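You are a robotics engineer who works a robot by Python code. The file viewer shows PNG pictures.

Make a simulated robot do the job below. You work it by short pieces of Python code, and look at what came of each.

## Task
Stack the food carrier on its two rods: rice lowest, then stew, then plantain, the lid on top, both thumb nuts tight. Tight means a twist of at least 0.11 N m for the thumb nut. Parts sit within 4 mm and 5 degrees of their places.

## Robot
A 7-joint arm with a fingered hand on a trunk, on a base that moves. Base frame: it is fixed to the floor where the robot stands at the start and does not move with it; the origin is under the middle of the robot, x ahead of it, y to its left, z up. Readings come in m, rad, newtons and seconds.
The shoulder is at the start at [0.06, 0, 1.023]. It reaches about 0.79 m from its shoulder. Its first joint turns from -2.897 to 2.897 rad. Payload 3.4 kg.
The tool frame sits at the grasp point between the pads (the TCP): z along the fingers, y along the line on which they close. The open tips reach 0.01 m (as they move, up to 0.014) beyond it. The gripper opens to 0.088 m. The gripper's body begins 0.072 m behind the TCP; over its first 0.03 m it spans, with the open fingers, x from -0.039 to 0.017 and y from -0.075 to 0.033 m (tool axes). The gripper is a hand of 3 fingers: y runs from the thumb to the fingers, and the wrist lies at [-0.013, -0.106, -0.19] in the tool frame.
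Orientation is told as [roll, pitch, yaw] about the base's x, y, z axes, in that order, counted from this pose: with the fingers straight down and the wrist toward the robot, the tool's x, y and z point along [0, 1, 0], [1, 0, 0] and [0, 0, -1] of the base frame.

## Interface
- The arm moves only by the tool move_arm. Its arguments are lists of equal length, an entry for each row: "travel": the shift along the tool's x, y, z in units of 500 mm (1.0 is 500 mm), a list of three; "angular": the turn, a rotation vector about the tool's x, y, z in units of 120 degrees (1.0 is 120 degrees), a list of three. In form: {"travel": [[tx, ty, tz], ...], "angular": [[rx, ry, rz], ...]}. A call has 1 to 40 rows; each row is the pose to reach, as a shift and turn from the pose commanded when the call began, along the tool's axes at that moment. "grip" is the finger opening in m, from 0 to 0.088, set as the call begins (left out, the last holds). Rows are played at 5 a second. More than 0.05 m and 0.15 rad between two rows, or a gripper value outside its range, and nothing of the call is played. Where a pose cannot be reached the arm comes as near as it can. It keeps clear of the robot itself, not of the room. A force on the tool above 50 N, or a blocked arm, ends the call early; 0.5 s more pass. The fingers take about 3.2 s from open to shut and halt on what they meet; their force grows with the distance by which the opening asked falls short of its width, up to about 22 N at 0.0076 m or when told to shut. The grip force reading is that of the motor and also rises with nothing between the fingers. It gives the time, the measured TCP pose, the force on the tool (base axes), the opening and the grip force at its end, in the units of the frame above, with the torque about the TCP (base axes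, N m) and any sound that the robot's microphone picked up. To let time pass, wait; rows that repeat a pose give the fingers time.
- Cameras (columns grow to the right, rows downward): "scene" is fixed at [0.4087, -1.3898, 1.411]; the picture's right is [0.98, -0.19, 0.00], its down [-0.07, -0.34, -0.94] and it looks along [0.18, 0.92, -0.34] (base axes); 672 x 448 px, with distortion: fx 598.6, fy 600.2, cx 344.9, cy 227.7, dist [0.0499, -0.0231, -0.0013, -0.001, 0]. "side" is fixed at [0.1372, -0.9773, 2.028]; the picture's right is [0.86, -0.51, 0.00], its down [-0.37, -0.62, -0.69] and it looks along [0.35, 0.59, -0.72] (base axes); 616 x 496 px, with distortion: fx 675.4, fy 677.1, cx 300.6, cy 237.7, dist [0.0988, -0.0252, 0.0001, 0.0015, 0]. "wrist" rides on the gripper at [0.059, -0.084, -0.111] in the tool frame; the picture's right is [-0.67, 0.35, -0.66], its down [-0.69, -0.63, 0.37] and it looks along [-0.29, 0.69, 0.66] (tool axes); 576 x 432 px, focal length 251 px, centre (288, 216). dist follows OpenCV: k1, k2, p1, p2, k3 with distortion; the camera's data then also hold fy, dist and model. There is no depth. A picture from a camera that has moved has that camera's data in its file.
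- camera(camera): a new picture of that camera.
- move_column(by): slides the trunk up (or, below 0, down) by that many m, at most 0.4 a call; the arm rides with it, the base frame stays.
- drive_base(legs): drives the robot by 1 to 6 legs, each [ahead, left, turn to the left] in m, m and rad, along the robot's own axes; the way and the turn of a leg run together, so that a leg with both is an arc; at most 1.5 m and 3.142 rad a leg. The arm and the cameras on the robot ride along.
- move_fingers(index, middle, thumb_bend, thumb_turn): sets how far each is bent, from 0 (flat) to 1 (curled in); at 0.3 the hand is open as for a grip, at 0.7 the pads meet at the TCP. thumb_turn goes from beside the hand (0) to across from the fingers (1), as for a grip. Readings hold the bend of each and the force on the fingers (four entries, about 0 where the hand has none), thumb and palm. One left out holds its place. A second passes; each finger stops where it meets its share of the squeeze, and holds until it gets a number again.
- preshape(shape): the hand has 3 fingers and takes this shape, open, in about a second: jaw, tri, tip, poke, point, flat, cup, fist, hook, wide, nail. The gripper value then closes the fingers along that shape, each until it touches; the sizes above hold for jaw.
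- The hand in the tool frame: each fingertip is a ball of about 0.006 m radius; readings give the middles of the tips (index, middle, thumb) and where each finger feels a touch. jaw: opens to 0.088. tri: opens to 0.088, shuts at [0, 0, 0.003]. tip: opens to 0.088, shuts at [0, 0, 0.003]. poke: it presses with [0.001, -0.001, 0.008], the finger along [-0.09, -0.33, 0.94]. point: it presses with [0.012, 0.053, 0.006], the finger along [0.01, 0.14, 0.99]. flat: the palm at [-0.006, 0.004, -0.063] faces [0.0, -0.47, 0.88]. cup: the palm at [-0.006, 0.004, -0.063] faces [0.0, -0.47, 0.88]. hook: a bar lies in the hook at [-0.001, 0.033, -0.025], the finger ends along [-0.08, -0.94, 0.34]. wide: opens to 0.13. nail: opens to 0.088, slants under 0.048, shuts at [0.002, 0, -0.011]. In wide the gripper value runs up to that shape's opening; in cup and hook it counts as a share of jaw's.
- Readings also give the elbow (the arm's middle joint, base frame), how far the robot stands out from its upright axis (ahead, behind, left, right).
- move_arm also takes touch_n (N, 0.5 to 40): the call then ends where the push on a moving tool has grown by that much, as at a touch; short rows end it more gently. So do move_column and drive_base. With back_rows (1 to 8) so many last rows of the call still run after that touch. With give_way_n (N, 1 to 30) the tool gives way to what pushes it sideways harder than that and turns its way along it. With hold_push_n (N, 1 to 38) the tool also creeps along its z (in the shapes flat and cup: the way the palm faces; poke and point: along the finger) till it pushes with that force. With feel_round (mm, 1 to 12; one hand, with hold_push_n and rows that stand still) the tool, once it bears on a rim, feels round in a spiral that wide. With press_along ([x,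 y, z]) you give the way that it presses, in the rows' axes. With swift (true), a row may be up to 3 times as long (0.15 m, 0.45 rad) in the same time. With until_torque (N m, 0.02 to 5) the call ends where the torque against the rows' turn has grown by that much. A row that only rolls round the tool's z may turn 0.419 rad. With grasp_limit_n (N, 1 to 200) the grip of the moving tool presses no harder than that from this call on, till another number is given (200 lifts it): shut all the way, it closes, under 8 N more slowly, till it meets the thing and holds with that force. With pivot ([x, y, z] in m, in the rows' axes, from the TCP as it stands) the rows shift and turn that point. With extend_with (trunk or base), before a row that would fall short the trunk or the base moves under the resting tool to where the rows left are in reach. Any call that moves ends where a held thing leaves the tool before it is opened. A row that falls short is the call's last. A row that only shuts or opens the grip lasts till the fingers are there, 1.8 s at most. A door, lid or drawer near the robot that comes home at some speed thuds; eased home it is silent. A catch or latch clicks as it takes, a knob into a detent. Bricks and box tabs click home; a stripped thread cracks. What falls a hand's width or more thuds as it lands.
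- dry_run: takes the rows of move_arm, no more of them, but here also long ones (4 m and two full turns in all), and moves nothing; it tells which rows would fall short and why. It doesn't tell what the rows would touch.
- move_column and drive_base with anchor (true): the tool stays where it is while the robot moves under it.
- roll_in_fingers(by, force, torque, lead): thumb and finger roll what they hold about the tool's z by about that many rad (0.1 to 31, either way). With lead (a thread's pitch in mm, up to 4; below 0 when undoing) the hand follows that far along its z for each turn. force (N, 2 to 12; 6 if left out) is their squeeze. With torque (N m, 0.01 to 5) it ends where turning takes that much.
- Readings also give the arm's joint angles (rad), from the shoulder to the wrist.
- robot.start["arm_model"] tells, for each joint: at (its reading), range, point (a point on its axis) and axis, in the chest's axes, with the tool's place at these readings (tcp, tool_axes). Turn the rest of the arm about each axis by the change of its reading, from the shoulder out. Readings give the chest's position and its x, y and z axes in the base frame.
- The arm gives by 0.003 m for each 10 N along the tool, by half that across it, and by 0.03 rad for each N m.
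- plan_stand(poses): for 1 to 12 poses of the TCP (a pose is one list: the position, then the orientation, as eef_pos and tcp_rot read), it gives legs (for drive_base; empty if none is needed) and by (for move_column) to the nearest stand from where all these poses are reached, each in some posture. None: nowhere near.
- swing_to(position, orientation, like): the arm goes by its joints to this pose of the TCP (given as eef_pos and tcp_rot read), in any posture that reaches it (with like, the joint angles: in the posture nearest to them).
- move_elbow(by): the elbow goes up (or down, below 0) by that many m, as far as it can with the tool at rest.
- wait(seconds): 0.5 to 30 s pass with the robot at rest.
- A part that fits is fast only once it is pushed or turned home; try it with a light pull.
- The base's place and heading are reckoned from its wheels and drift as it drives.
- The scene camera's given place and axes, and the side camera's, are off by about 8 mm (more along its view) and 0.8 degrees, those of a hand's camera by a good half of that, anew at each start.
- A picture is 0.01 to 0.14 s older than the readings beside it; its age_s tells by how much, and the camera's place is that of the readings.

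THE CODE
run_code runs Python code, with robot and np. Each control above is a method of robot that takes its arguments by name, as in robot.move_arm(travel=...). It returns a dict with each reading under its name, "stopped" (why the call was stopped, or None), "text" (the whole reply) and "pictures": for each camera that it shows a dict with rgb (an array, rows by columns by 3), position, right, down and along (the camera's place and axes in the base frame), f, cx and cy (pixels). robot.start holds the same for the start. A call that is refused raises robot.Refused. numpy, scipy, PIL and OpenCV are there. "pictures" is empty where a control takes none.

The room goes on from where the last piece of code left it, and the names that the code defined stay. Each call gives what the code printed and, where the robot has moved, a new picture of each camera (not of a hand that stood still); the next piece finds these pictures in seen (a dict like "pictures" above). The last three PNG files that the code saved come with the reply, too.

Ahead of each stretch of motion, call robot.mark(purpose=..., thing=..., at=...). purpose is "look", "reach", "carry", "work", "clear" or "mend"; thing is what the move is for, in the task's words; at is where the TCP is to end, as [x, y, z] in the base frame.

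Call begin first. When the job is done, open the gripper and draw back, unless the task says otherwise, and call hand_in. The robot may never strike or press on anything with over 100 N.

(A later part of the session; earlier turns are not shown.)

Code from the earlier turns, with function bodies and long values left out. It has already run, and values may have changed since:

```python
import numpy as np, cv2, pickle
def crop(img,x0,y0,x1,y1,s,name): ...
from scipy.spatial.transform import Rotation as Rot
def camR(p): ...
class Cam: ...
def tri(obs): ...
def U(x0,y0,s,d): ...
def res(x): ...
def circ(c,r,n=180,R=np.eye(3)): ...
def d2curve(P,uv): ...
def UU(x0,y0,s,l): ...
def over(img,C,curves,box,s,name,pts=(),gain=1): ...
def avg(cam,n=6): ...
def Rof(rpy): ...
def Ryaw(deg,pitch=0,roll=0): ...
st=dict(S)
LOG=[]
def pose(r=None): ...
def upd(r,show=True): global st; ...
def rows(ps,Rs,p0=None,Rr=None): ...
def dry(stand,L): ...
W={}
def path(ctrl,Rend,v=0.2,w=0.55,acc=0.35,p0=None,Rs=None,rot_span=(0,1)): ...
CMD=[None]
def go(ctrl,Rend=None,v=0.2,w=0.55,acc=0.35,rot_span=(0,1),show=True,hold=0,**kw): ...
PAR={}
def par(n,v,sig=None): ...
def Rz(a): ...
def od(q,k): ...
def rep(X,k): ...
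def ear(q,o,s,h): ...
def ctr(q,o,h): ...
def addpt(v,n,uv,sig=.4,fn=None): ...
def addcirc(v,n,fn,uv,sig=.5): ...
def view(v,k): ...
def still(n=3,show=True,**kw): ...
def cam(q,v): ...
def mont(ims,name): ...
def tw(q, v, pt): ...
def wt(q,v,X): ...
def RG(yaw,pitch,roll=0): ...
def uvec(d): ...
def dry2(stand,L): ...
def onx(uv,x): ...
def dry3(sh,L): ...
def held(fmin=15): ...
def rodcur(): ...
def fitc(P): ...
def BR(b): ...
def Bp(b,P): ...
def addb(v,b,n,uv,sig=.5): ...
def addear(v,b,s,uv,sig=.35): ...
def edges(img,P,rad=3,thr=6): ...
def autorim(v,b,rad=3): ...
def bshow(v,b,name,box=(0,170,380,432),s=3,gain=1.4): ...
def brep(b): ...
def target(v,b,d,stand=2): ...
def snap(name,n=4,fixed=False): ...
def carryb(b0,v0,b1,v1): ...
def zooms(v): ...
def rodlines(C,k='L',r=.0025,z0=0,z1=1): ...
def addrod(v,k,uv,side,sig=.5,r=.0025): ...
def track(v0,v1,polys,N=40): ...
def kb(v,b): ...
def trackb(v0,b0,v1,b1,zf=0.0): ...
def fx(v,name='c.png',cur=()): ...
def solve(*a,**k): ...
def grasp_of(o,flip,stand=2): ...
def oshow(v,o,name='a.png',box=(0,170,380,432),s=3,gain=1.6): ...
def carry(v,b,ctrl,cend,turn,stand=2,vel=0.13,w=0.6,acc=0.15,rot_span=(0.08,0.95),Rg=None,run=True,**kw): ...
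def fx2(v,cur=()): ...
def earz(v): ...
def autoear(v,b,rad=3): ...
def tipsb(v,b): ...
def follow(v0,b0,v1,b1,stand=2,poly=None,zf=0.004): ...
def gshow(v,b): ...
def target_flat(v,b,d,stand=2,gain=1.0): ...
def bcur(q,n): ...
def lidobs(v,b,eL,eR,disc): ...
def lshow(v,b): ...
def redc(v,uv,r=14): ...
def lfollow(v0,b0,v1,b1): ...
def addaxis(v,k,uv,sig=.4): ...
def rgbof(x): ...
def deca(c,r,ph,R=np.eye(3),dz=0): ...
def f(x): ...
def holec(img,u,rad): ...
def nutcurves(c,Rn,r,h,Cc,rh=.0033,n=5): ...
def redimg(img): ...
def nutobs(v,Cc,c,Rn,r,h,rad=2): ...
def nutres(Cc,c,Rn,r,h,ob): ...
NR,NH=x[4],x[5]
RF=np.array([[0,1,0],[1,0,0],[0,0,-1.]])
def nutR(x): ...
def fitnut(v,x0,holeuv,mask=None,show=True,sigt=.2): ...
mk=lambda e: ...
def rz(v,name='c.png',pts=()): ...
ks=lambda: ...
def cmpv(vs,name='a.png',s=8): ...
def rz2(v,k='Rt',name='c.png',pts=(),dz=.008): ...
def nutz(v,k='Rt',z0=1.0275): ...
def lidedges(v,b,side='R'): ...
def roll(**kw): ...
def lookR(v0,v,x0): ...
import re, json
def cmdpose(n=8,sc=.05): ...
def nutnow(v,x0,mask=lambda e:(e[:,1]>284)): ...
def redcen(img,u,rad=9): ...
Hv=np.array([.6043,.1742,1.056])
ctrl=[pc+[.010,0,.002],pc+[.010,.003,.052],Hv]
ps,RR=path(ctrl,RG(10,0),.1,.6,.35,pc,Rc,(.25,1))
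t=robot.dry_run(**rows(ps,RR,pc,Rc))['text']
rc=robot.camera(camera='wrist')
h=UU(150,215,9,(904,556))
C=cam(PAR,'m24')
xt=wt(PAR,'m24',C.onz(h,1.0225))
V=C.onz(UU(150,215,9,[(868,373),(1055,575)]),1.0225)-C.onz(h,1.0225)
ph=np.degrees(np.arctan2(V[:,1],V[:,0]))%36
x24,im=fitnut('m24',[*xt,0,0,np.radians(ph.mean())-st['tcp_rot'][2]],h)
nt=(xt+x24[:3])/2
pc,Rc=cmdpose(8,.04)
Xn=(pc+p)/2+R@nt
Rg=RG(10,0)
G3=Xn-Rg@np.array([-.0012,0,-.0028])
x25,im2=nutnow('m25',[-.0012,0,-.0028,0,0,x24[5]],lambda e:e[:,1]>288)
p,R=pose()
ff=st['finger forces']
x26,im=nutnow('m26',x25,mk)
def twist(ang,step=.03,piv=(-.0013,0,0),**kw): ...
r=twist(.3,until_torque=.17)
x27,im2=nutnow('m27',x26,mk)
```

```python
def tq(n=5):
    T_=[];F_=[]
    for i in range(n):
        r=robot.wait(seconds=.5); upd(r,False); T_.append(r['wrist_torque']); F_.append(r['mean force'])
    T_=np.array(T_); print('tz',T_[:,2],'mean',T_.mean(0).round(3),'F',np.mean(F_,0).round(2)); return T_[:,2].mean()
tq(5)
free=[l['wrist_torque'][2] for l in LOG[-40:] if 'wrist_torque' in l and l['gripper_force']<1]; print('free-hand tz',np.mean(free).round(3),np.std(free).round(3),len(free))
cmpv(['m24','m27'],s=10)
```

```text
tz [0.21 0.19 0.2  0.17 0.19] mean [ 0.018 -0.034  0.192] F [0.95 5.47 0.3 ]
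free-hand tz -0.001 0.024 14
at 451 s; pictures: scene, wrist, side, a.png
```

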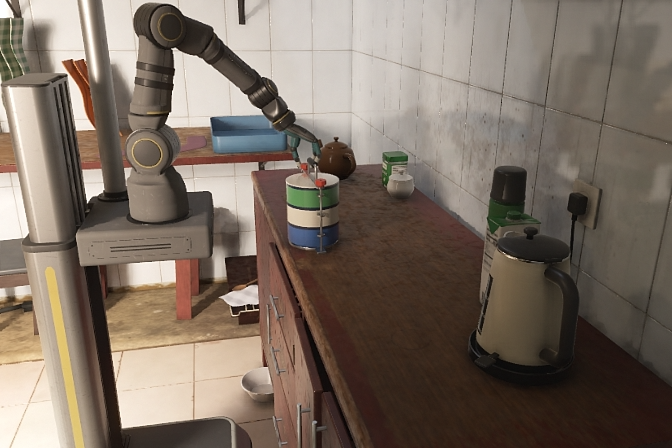

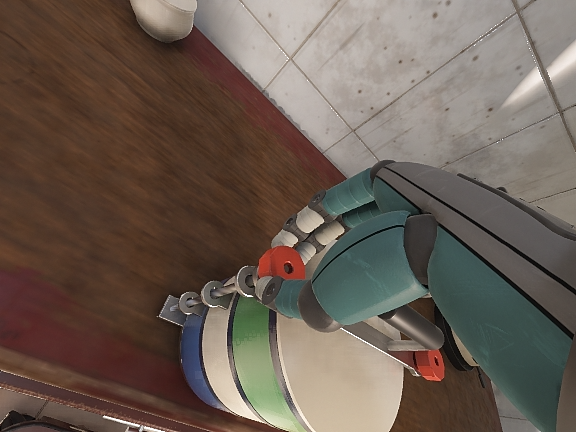

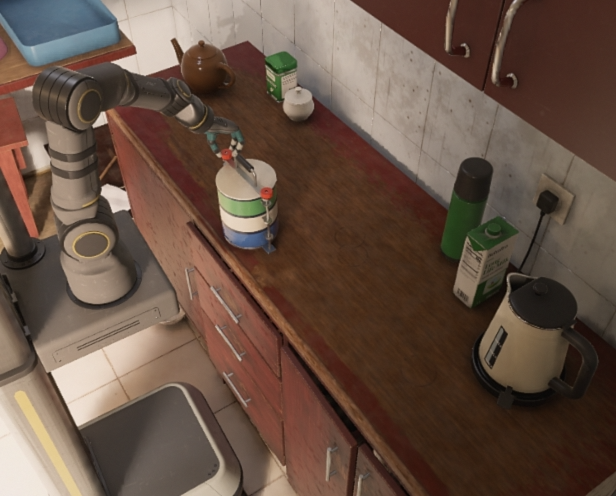

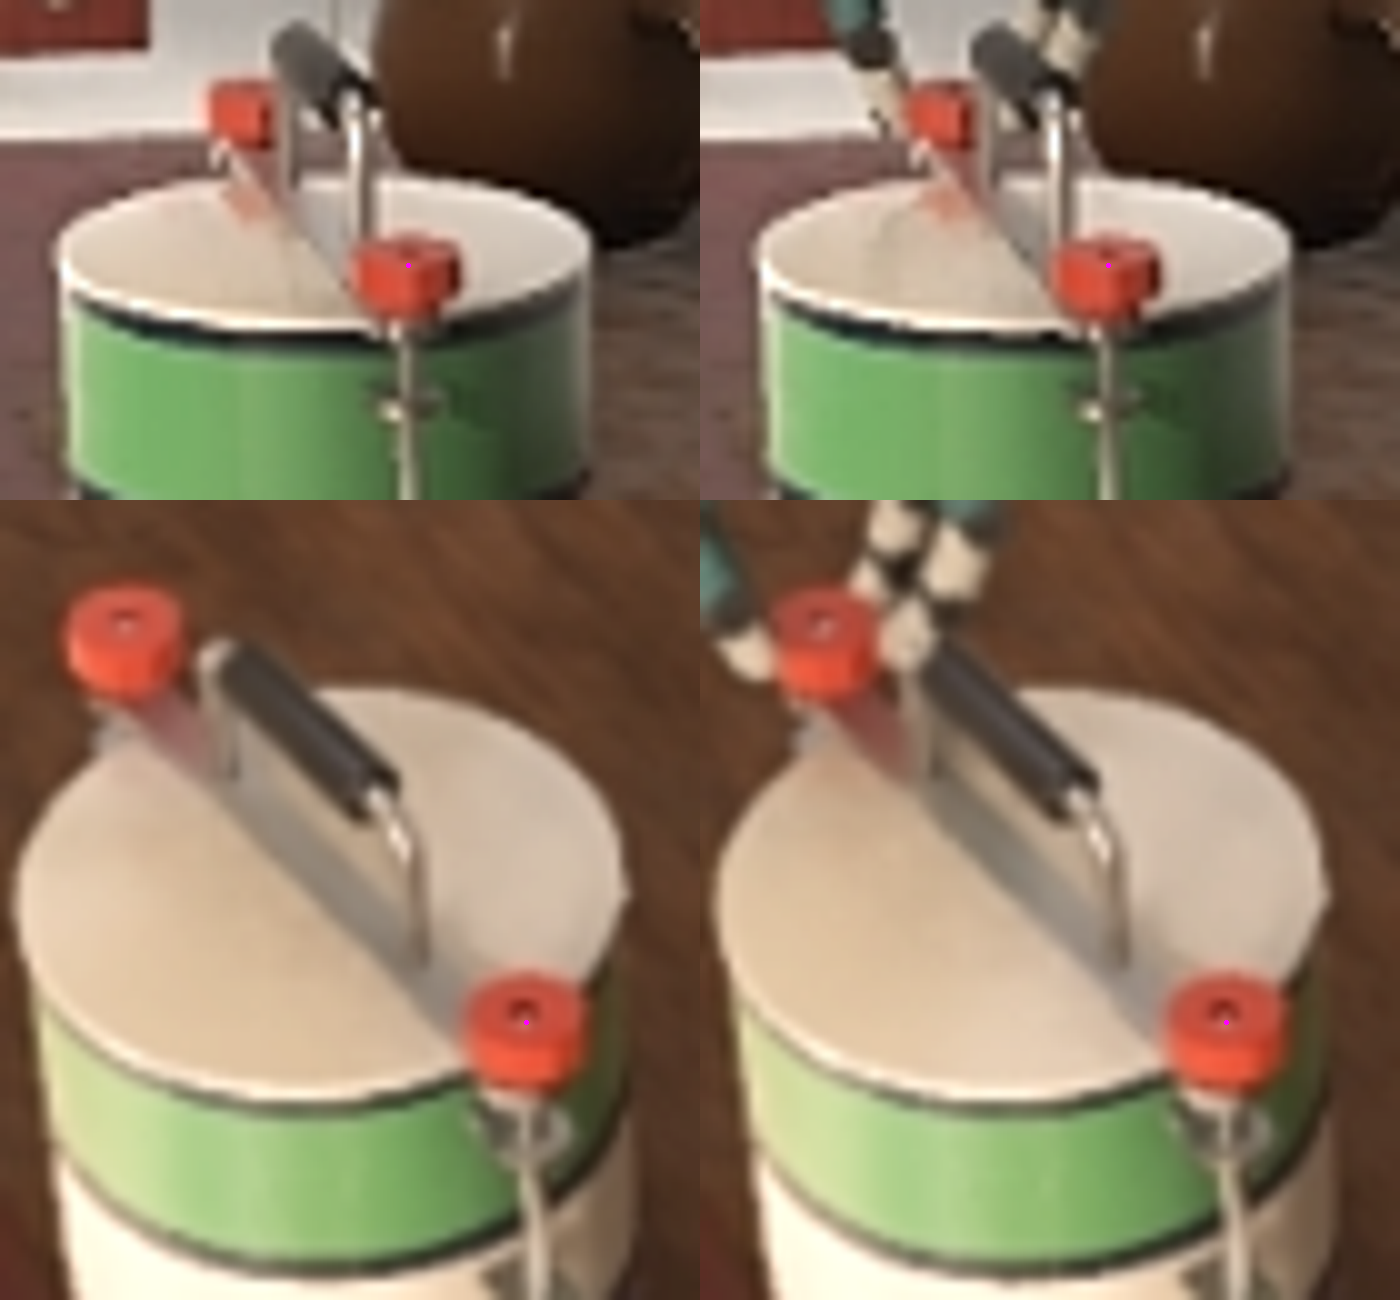

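```python
p,R=pose()
robot.mark(purpose='clear',thing='thumb nut',at=(p+[0,0,.05]).tolist())
r=still(1,grip=.04)
assert st['gripper_width']>.032 and max(st['finger forces'])<.5
snap('m28'); view('m28',3); x28,im=nutnow('m28',x27,lambda e:e[:,1]>288); print('left nut angle',np.degrees(x28[5]+st['tcp_rot'][2]))
p,R=pose(); CMD[0]=None
Hv=np.array([.6208,.0084,1.052])
ctrl=[p+[0,0,.065],[.612,.09,1.088],Hv+[0,0,.033],Hv]
ps,RR=path(ctrl,RG(10,0),.15,.55,.3); assert all(q[2]>1.076 for q in ps if .025<q[1]<.158)
robot.mark(purpose='reach',thing='thumb nut',at=[Hv[0],Hv[1],1.0205])
r=go(ctrl,RG(10,0),v=.15,acc=.3)
assert r['stopped'] is None and np.linalg.norm(pose()[0]-Hv)<.006
r=robot.preshape(shape='tip'); upd(r)
snap('m29',2); view('m29',3)
over(W['m29']['rgb'],None,[],(200,230,300,320),10,'a.png',[],1.2)
```

```text
{'stopped': None, 'clock': 453.1, 'eef_pos': [0.6066, 0.1765, 1.0182], 'tcp_rot': [0.005, 0.002, -0.102], 'ft_force': [0.4, 0.7, 0.9], 'wrist_torque': [0.01, 0.0, 0.04], 'gripper_width': 0.0385, 'gripper_force': 0.1, 'finger forces': [0.0, 0.0, 0.0, 0.1, 0.0, 0.0], 'fingertips': [[0.005, 0.0265, 0.0029], [-0.0099, 0.0258, 0.0037], [0.0005, -0.0268, 0.0026]]}
  extra {'mean force': [0.16, 0.8, 0.11], "joints allow a turn about the tool's z of": [2.793, -0.175]}
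m28 top [-0.0025 -0.0009 -0.0046] ang [-0.1 -0.1 24.3] bottom [-0.0025 -0.0008  0.0114] rms 0.39 sd [0.0001 0.0003 0.0003 0.0121 0.0113 0.0179]
left nut angle 18.49297406430618
{'stopped': None, 'clock': 455.9, 'eef_pos': [0.618, 0.0038, 1.0545], 'tcp_rot': [-0.005, 0.004, 0.161], 'ft_force': [-0.4, 0.0, 0.1], 'wrist_torque': [-0.01, 0.01, 0.04], 'gripper_width': 0.0385, 'gripper_force': 0.0, 'finger forces': [0.0, 0.0, 0.1, 0.1, 0.0, 0.1], 'fingertips': [[0.005, 0.0265, 0.0029], [-0.0099, 0.0258, 0.0037], [0.0005, -0.0268, 0.0026]]}
  extra {"joints allow a turn about the tool's z of": [0.0, -3.316]}
{'stopped': None, 'clock': 456.8, 'eef_pos': [0.6182, 0.004, 1.0548], 'tcp_rot': [-0.005, 0.004, 0.161], 'ft_force': [-0.6, 0.4, 0.2], 'wrist_torque': [-0.01, 0.02, 0.05], 'gripper_width': 0.0787, 'gripper_force': 0.0, 'finger forces': [0.0, 0.1, 0.0, 0.0, 0.0, 0.1], 'fingertips': [[0.001, 0.0494, 0.0016], [-0.0083, -0.0031, -0.0349], [0.0, -0.0506, 0.0015]]}
at 457 s; pictures: scene, wrist, side, a.png
```

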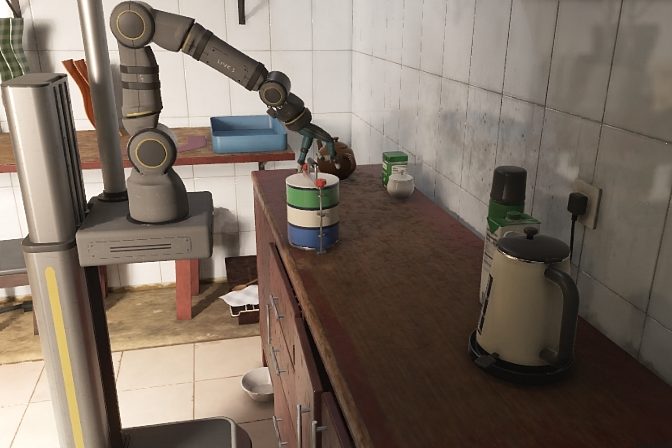

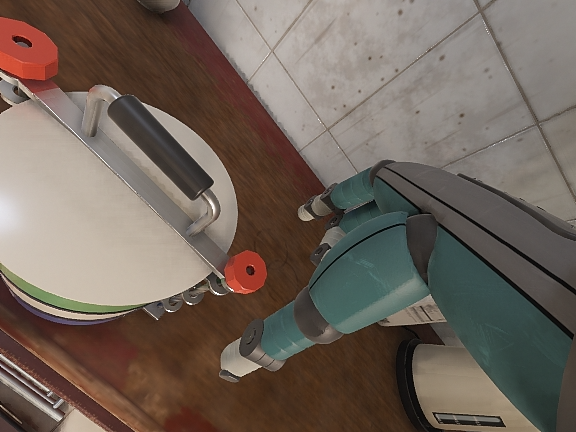

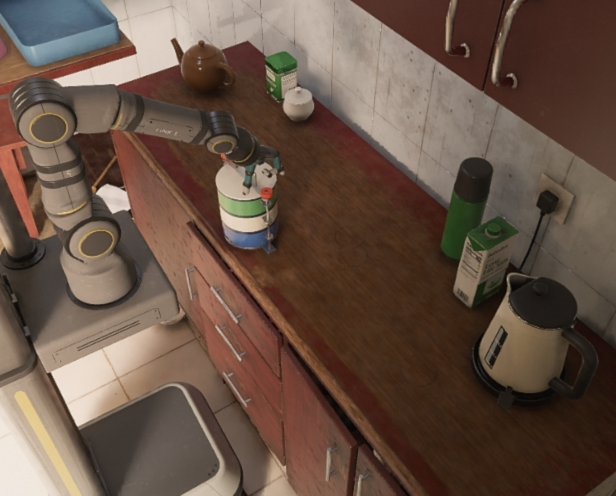

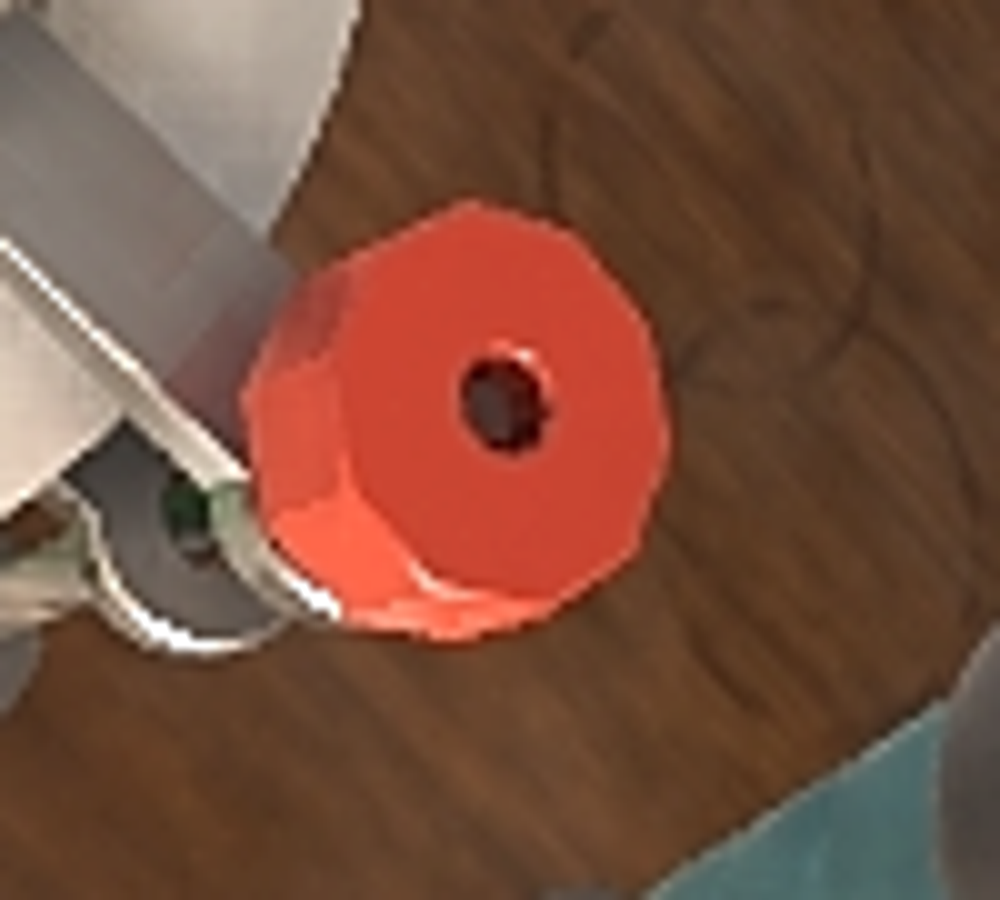

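```python
h=UU(200,230,10,(507,402)); p,R=pose(); C=cam(PAR,'m29'); xt=wt(PAR,'m29',C.onz(h,1.023)); print(xt)
V=C.onz(UU(200,230,10,[(472,198),(673,440)]),1.023)-C.onz(h,1.023); ph=np.degrees(np.arctan2(V[:,1],V[:,0]))%36; print(ph)
x29,im=fitnut('m29',[*xt,0,0,np.radians(ph.mean())-st['tcp_rot'][2]],h)
nt=(xt+x29[:3])/2
pc,Rc=cmdpose(10,.04); CMD[0]=(pc,Rc); assert np.linalg.norm(pc-p)<.005
Rg=RG(10,0); Xn=(pc+2*p)/3+R@nt; G4=Xn-Rg@np.array([0,0,-.0025])+(pc-p)/3; print(Xn,G4)
assert np.linalg.norm(G4-[.6208,.0084,1.021])<.005
robot.mark(purpose='reach',thing='thumb nut',at=G4.tolist())
r=go([G4],Rg,v=.03,grip=.034)
snap('m30'); view('m30',3)
x30,im2=nutnow('m30',[0,0,-.0028,0,0,x29[5]],lambda e:e[:,1]>287); print(st['joint angles'])
over(W['m30']['rgb'],cam(PAR,'tool'),[deca(x30[:3],NR,0,nutR(x30))],(230,205,350,335),8,'a.png',st['fingertips'],1.2)
```

```text
[0.002  0.0049 0.0317]
[18.151  19.4991]
m29 top [0.0025 0.0041 0.0305] ang [ 0.4 -0.2  9.5] bottom [0.0026 0.0041 0.0465] rms 0.26 sd [0.0001 0.0001 0.0002 0.0113 0.0136 0.0111]
cmd [0.6177 0.006  1.055 ] minus meas [-0.0005  0.002   0.0002] rot diff [-0.0024  0.0034  0.0027] rms 0.0011712122589376448
[0.622  0.0074 1.0237] [0.6218 0.0081 1.0213]
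{'stopped': None, 'clock': 459.0, 'eef_pos': [0.6216, 0.0075, 1.0218], 'tcp_rot': [0.002, -0.001, 0.17], 'ft_force': [-1.0, -1.1, 0.1], 'wrist_torque': [0.0, 0.0, -0.02], 'gripper_width': 0.0347, 'gripper_force': 0.1, 'finger forces': [0.0, 0.0, 0.0, 0.0, 0.0, 0.0], 'fingertips': [[0.0002, 0.0226, 0.0027], [-0.0075, -0.0039, -0.0395], [0.0006, -0.0229, 0.002]]}
  extra {"joints allow a turn about the tool's z of": [0.0, -3.491]}
m30 top [-0.     -0.0007 -0.0032] ang [ 0.5 -0.3 10. ] bottom [ 0.0001 -0.0006  0.0128] rms 0.43 sd [0.0001 0.0002 0.0003 0.0095 0.0122 0.0132]
[-0.08, -0.07, -0.176, 2.309, 0.513, 0.311, -0.714]
at 459 s; pictures: scene, wrist, side, a.png
```

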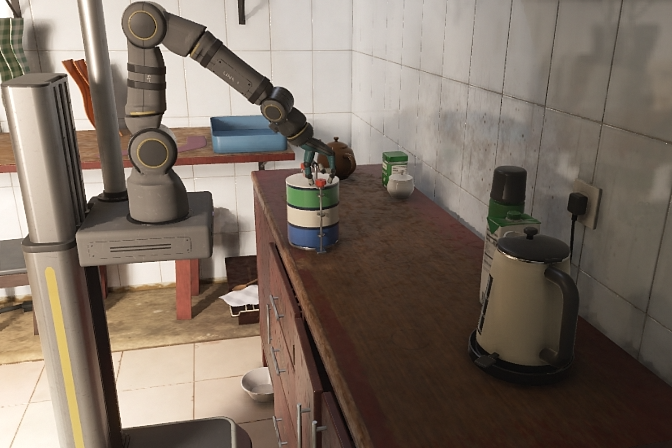

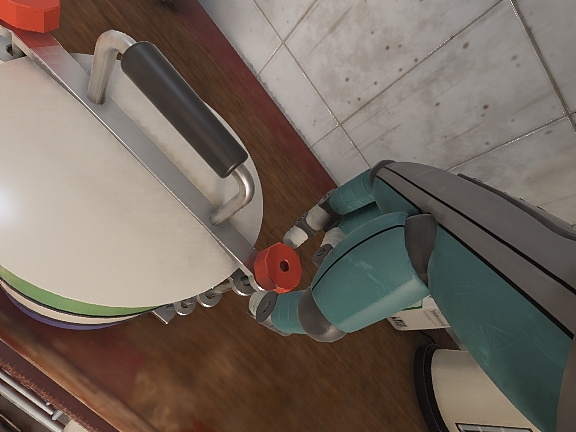

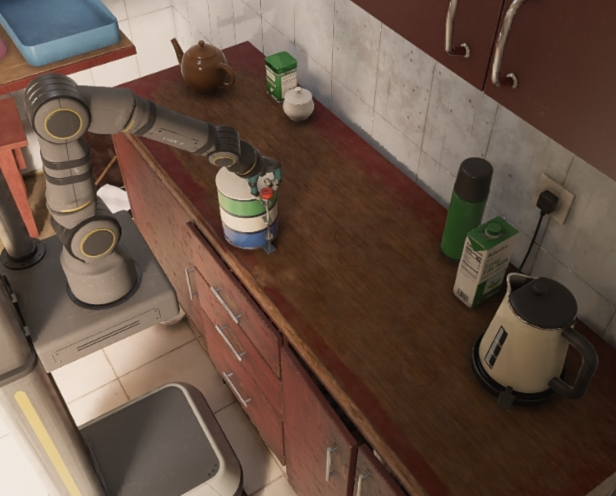

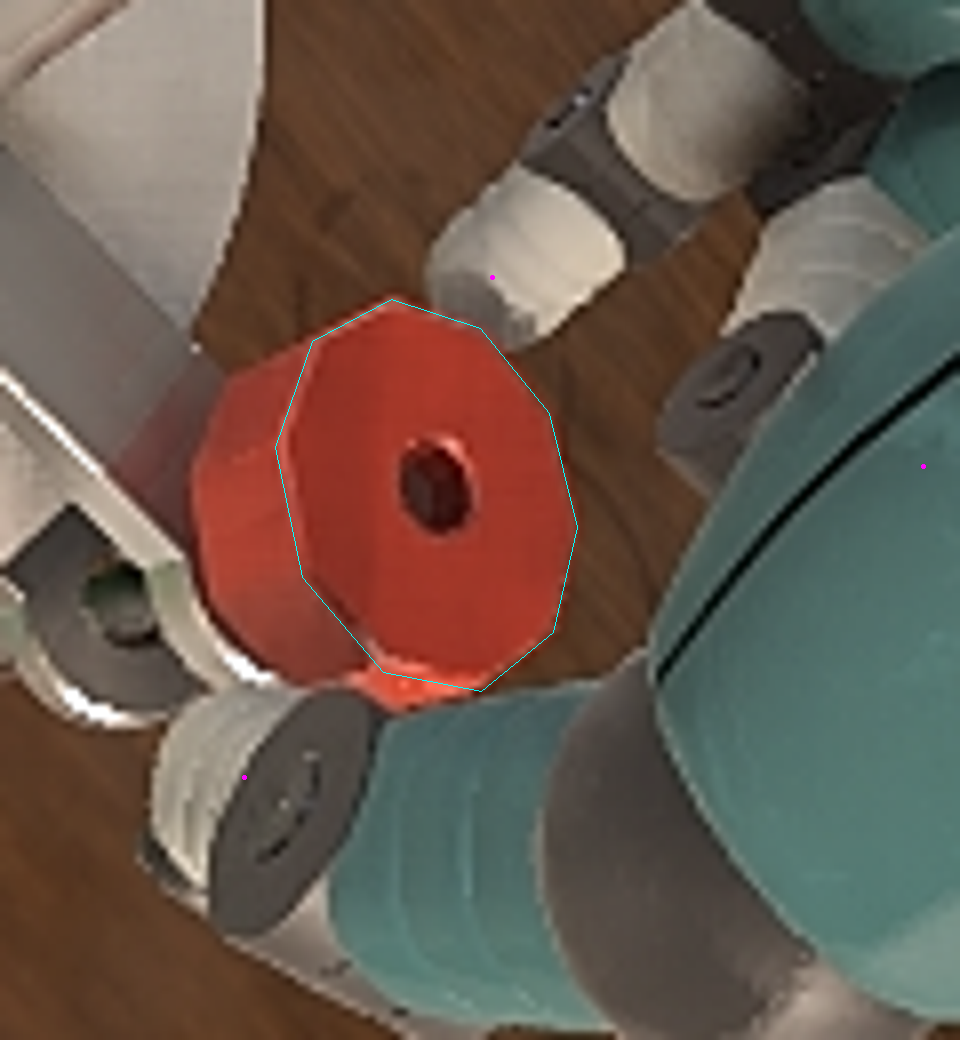

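```python
p,R=pose()
robot.mark(purpose='work',thing='thumb nut',at=(p-[0,0,.0008]).tolist())
r=roll(by=4.2,lead=1.5,force=12)
snap('m31',fixed=True); view('m31',3)
def nutany(v,x0,mask):
    import io,contextlib
    best=None
    for ph in(0,9,18,27):
        s=io.StringIO()
        with contextlib.redirect_stdout(s): x_,im=nutnow(v,[*x0[:3],0,0,np.radians(ph)],mask)
        e=float(re.search(r'rms ([\d.]+)',s.getvalue()).group(1))
        if best is None or e<best[0]: best=(e,x_,im,s.getvalue())
    print(best[3],' room angle',(np.degrees(best[1][5]+np.arctan2(W[v]['Rt'][1,1],W[v]['Rt'][0,1]))%36).round(1)); return best[1:3]
x31,im=nutany('m31',x30,lambda e:e[:,1]>285); im.save('b.png')
cmpv(['m24','m31'],s=10)
```

```text
clock: 500.4
eef_pos: [0.6214, 0.0086, 1.0192]
tcp_rot: [-0.005, 0.001, 1.547]
ft_force: [-1.0, 0.1, -0.6]
mean force: [0.38, 0.61, -0.71]
wrist_torque: [-0.05, 0.02, 0.01]
gripper_width: 0.0351
gripper_force: 0.0
finger forces: [0.0, 0.0, 0.1, 0.0, 0.0, 0.0]
fingertips: [[0.0002, 0.0226, 0.0027], [-0.0077, -0.0034, -0.0404], [-0.0002, -0.0235, 0.0017]]
joint angles: [0.227, 0.356, -0.037, 1.782, 0.677, 1.257, -2.11]
fingers rolled: 4.206
strokes: 8
stopped None
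m31 top [ 0.0003 -0.0027 -0.0056] ang [-3.1 -0.9  1.9] bottom [-0.0005 -0.0024  0.0104] rms 0.36 sd [0.0002 0.0003 0.0004 0.0173 0.017  0.0127]
  room angle 18.5
at 500 s; pictures: scene, wrist, side, b.png, a.png
```

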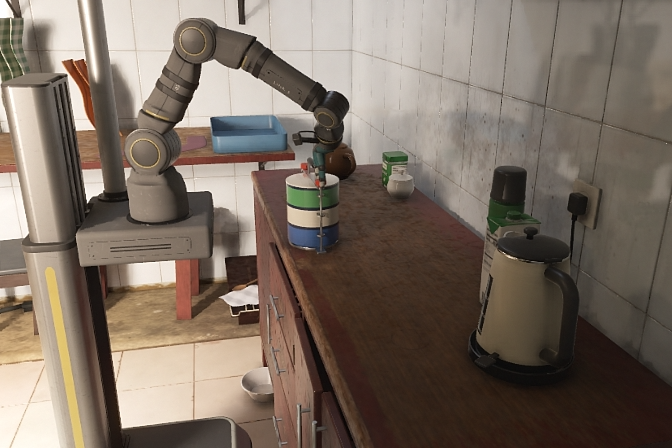

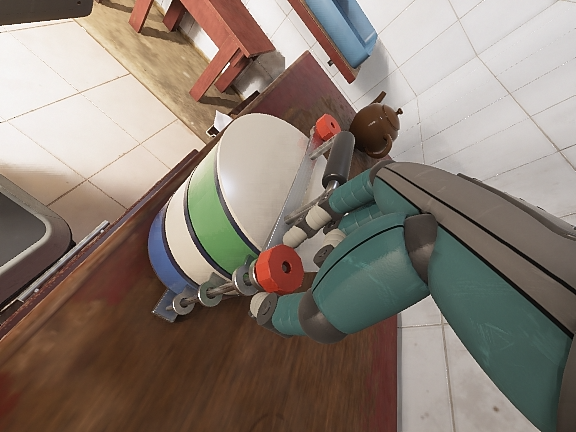

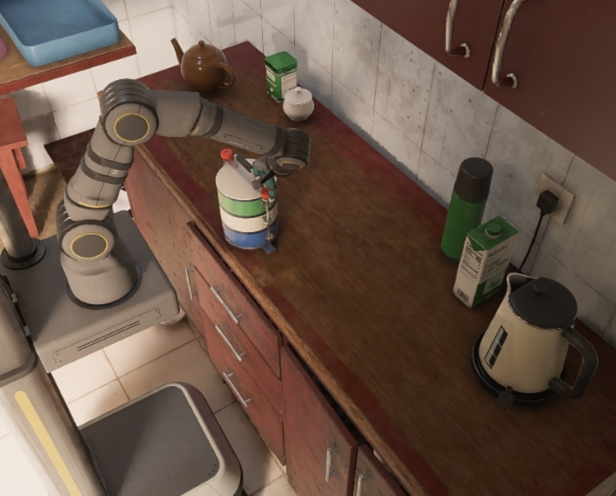

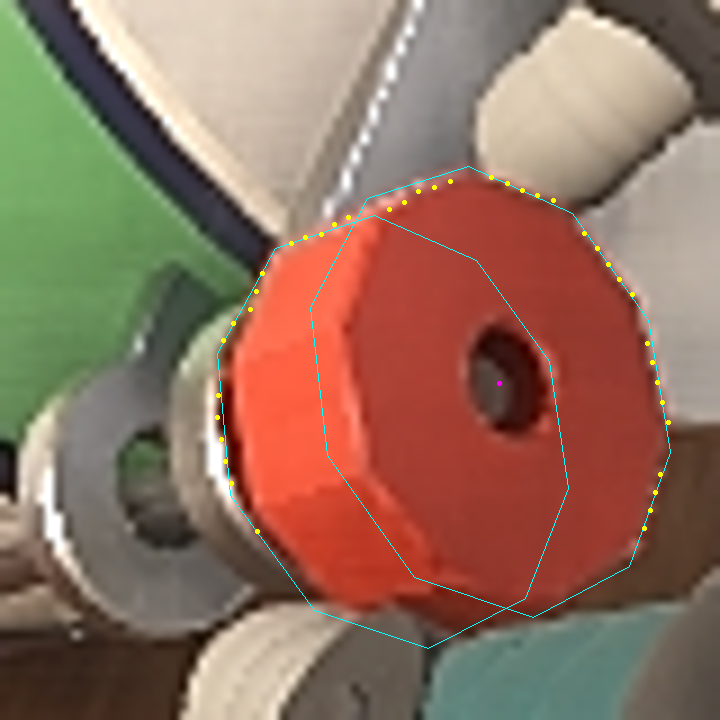

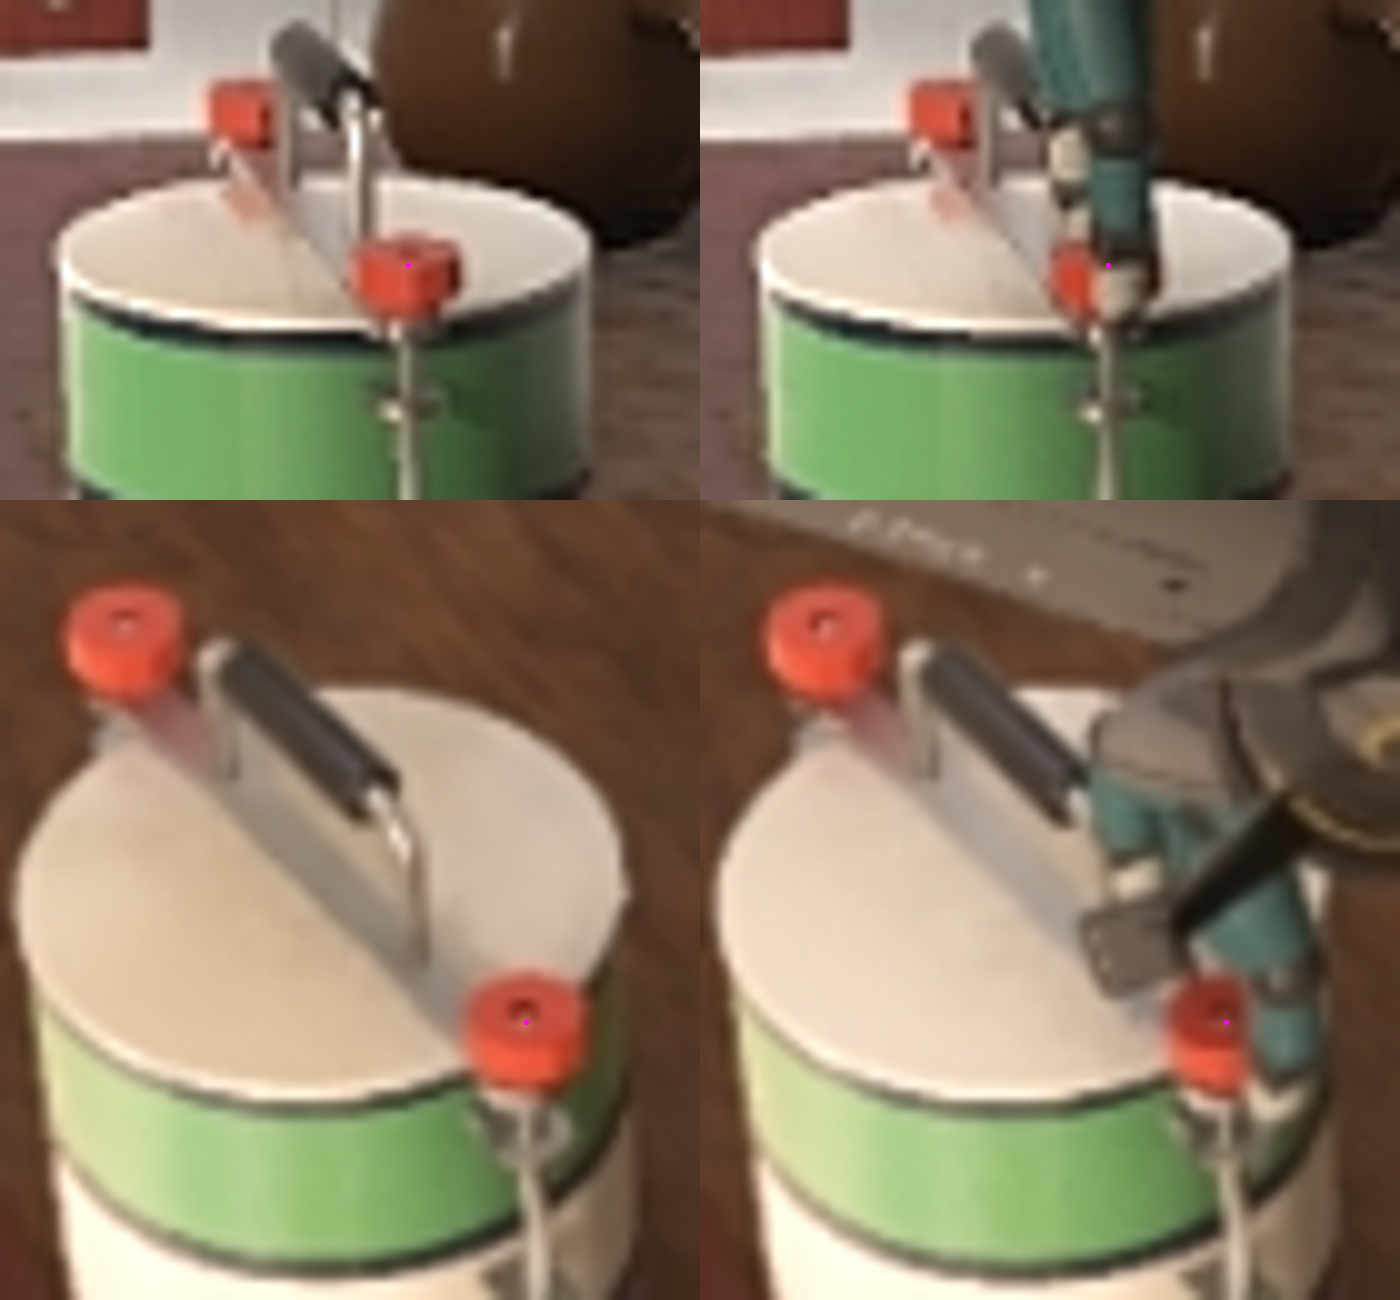

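```python
print([ (l.get('clock'),k,l[k]) for l in LOG for k in l if 'sound' in k.lower() or 'hear' in k.lower()],[l.get('clock') for l in LOG if re.search('crack|thud|click|sound',l.get('text',''))])
mk2=lambda e:(e[:,1]>287)|(e[:,0]<260)
x31,im=fitnut('m31',[-.0012,0,-.003,0,0,.06],UU(230,225,9,(507,378)),mk2,sigt=.02)
p,R=pose(); pc,Rc=cmdpose(10,.04); CMD[0]=(pc,Rc); assert np.linalg.norm(pc-p)<.004
d=x31[:3]-[0,0,-.0028]; assert np.linalg.norm(d)<.003
ang=np.radians(17)-x31[5]; assert 0<ang<.4
robot.mark(purpose='work',thing='thumb nut',at=(p+R@d).tolist())
r=go([pc+R@d*.8],Rz(-ang)@Rc,v=.01,w=.3)
snap('m32'); view('m32',3)
u=holec(W['m32']['rgb'],cam(PAR,'tool').proj(np.array([0,0,-.003])),9)
x32,im2=fitnut('m32',[*wt(PAR,'m32',cam(PAR,'m32').onz(u,1.0222)),0,0,.3],u+[.2,-.2],mk2,sigt=.02); mont([im,im2],'a.png')
over(W['m32']['rgb'],None,[],(230,150,380,335),6,'b.png',[],1.2)
```

```text
[] []
m31 top [-0.0015 -0.0007 -0.0037] ang [0.4 0.2 5.9] bottom [-0.0014 -0.0007  0.0123] rms 0.23 sd [0.0002 0.0003 0.0004 0.0128 0.0111 0.0176]
cmd [0.621  0.0094 1.0193] minus meas [-0.0004  0.0008  0.0001] rot diff [-0.0006 -0.009   0.0025] rms 0.0009675201530741245
{'stopped': None, 'clock': 502.0, 'eef_pos': [0.6238, 0.0085, 1.0189], 'tcp_rot': [-0.006, 0.002, 1.354], 'ft_force': [0.6, 0.5, -0.4], 'wrist_torque': [0.01, 0.0, 0.01], 'gripper_width': 0.0346, 'gripper_force': 0.0, 'finger forces': [0.1, 0.0, 0.0, 0.1, 0.0, 0.1], 'fingertips': [[0.0002, 0.0226, 0.0027], [-0.007, -0.0046, -0.0399], [-0.0002, -0.0232, 0.0014]]}
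  extra {"joints allow a turn about the tool's z of": [1.047, -2.269]}
m32 top [ 0.0006 -0.0016 -0.005 ] ang [-0.3  1.5 19.2] bottom [ 0.0005 -0.0021  0.011 ] rms 0.26 sd [0.0002 0.0003 0.0003 0.0115 0.0124 0.0249]
at 502 s; pictures: scene, wrist, side, a.png, b.png
```

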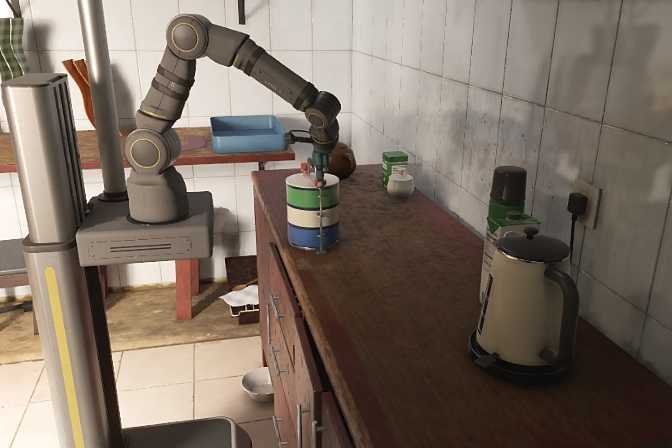

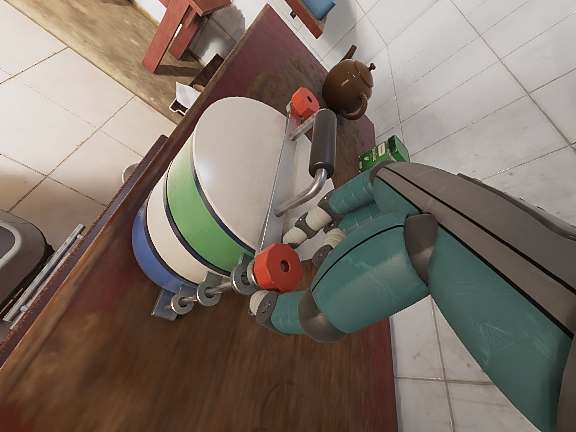

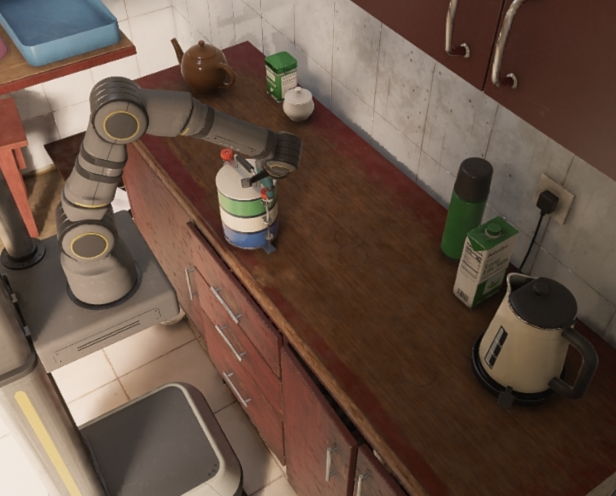

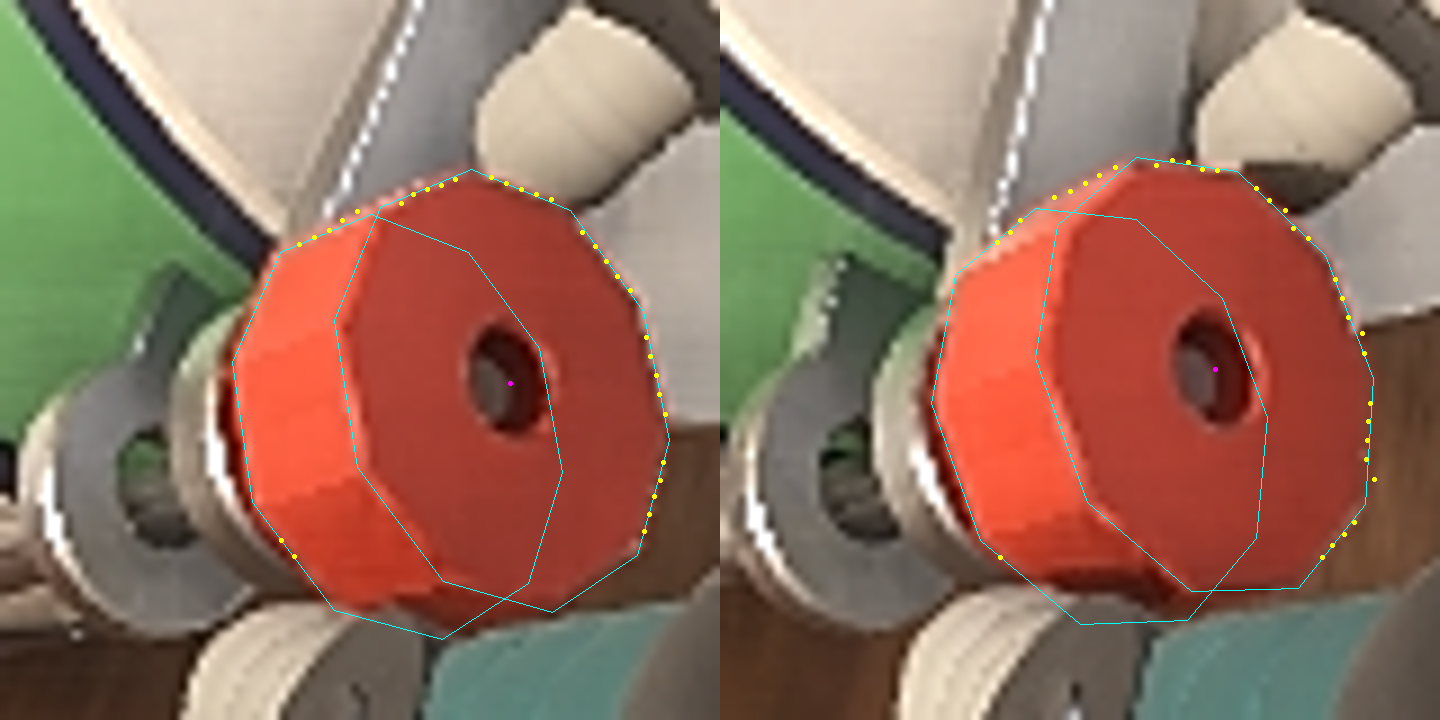

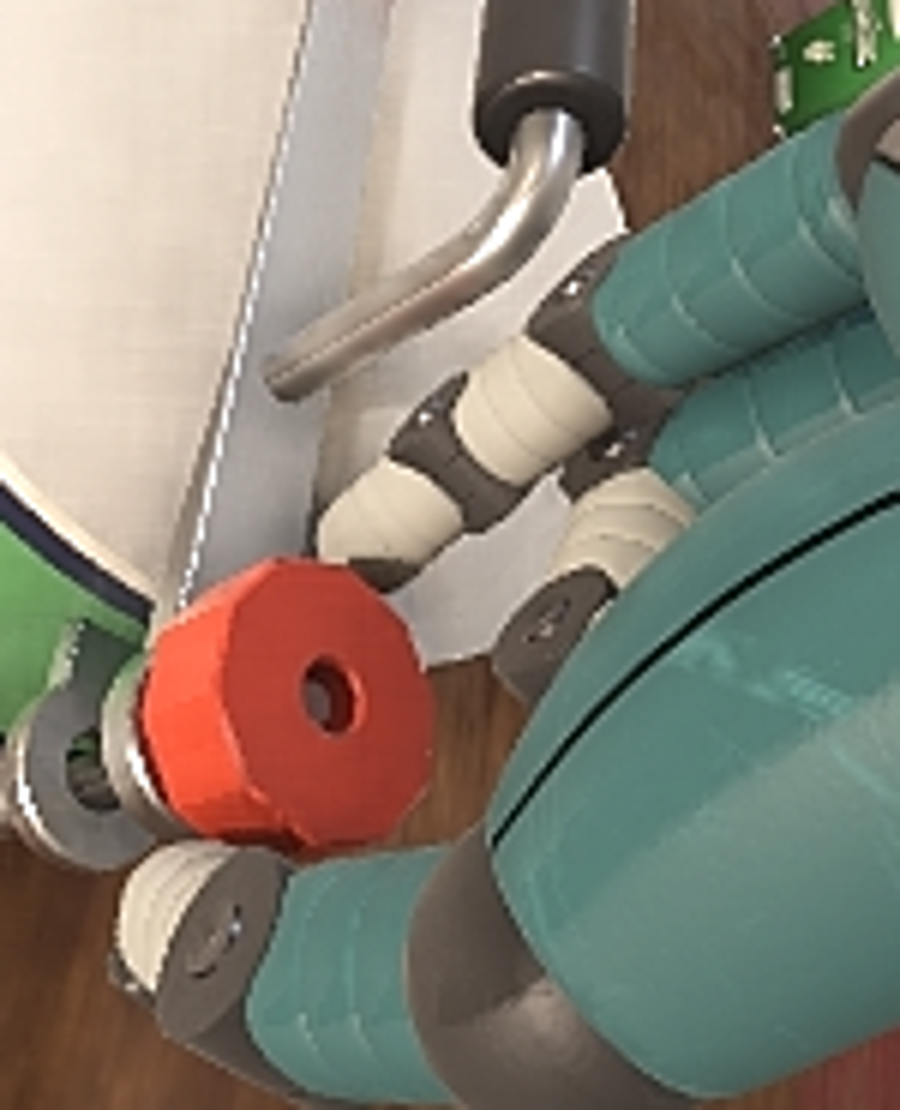

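```python
p,R=pose()
robot.mark(purpose='work',thing='thumb nut',at=p.tolist())
r=still(5,grip=0.0,grasp_limit_n=18)
ff=st['finger forces']; assert ff[0]>2 and ff[4]>2 and np.linalg.norm(st['mean force'])<4 and st['gripper_width']>.014
r=twist(.24,piv=(0,-.0005,0),until_torque=.17)
t_=tq(4)
snap('m33'); view('m33',3)
u=holec(W['m33']['rgb'],cam(PAR,'tool').proj(np.array([0,0,-.003])),9)
mk3=lambda e:(e[:,1]>279)|(e[:,0]<260)
x33,im=fitnut('m33',[*x32[:3],0,0,.5],u+[.4,-.2],mk3,sigt=.02); print(np.degrees(x33[5]+st['tcp_rot'][2]),np.degrees(x32[5]+1.354),st['finger forces'],st['gripper_force'])
im.save('a.png')
```

```text
{'stopped': None, 'clock': 504.1, 'eef_pos': [0.6238, 0.0072, 1.0187], 'tcp_rot': [-0.009, 0.002, 1.349], 'ft_force': [3.4, 0.5, -0.1], 'wrist_torque': [-0.01, 0.02, -0.09], 'gripper_width': 0.0218, 'gripper_force': 18.3, 'finger forces': [16.3, 0.1, 0.1, 0.0, 15.8, 0.1], 'fingertips': [[0.007, 0.0147, 0.0028], [-0.0067, -0.0019, -0.0488], [-0.0006, -0.017, 0.0018]]}
  extra {'mean force': [1.32, 0.11, 0.03], 'touch': [[0.0075, 0.0105, 0.0026], None, [-0.0012, -0.013, 0.0022]], "joints allow a turn about the tool's z of": [1.047, -2.269]}
{'stopped': 'stopped in row 6: the torque grew by the amount asked; the commanded pose is now the measured one', 'clock': 506.5, 'eef_pos': [0.6222, 0.0081, 1.0185], 'tcp_rot': [-0.009, 0.0, 1.214], 'ft_force': [1.6, -1.6, 0.4], 'wrist_torque': [-0.01, 0.02, 0.19], 'gripper_width': 0.02, 'gripper_force': 17.8, 'finger forces': [16.8, 0.0, 0.0, 0.0, 17.8, 0.0], 'fingertips': [[0.0046, 0.014, 0.0037], [-0.0072, -0.0023, -0.0491], [0.0002, -0.0166, 0.0019]]}
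  extra {'touch': [[0.005, 0.0112, 0.0031], None, [0.0009, -0.0139, 0.0011]], "joints allow a turn about the tool's z of": [0.873, -2.443], 'stopped in row 6': 'the torque grew by the amount asked; the commanded pose is now the measured one'}
tz [0.21 0.19 0.17 0.19] mean [ 0.    -0.018  0.19 ] F [ 2.   -1.63  0.07]
m33 top [ 0.001   0.     -0.0022] ang [-0.5 -0.8 34.8] bottom [0.0008 0.0003 0.0138] rms 0.29 sd [0.0003 0.0006 0.0008 0.0159 0.0201 0.0231]
104.330917354055 96.78788516671622 [16.8, 0.1, 0.0, 0.0, 18.0, 0.0] 17.6
at 509 s; pictures: scene, wrist, side, a.png
```

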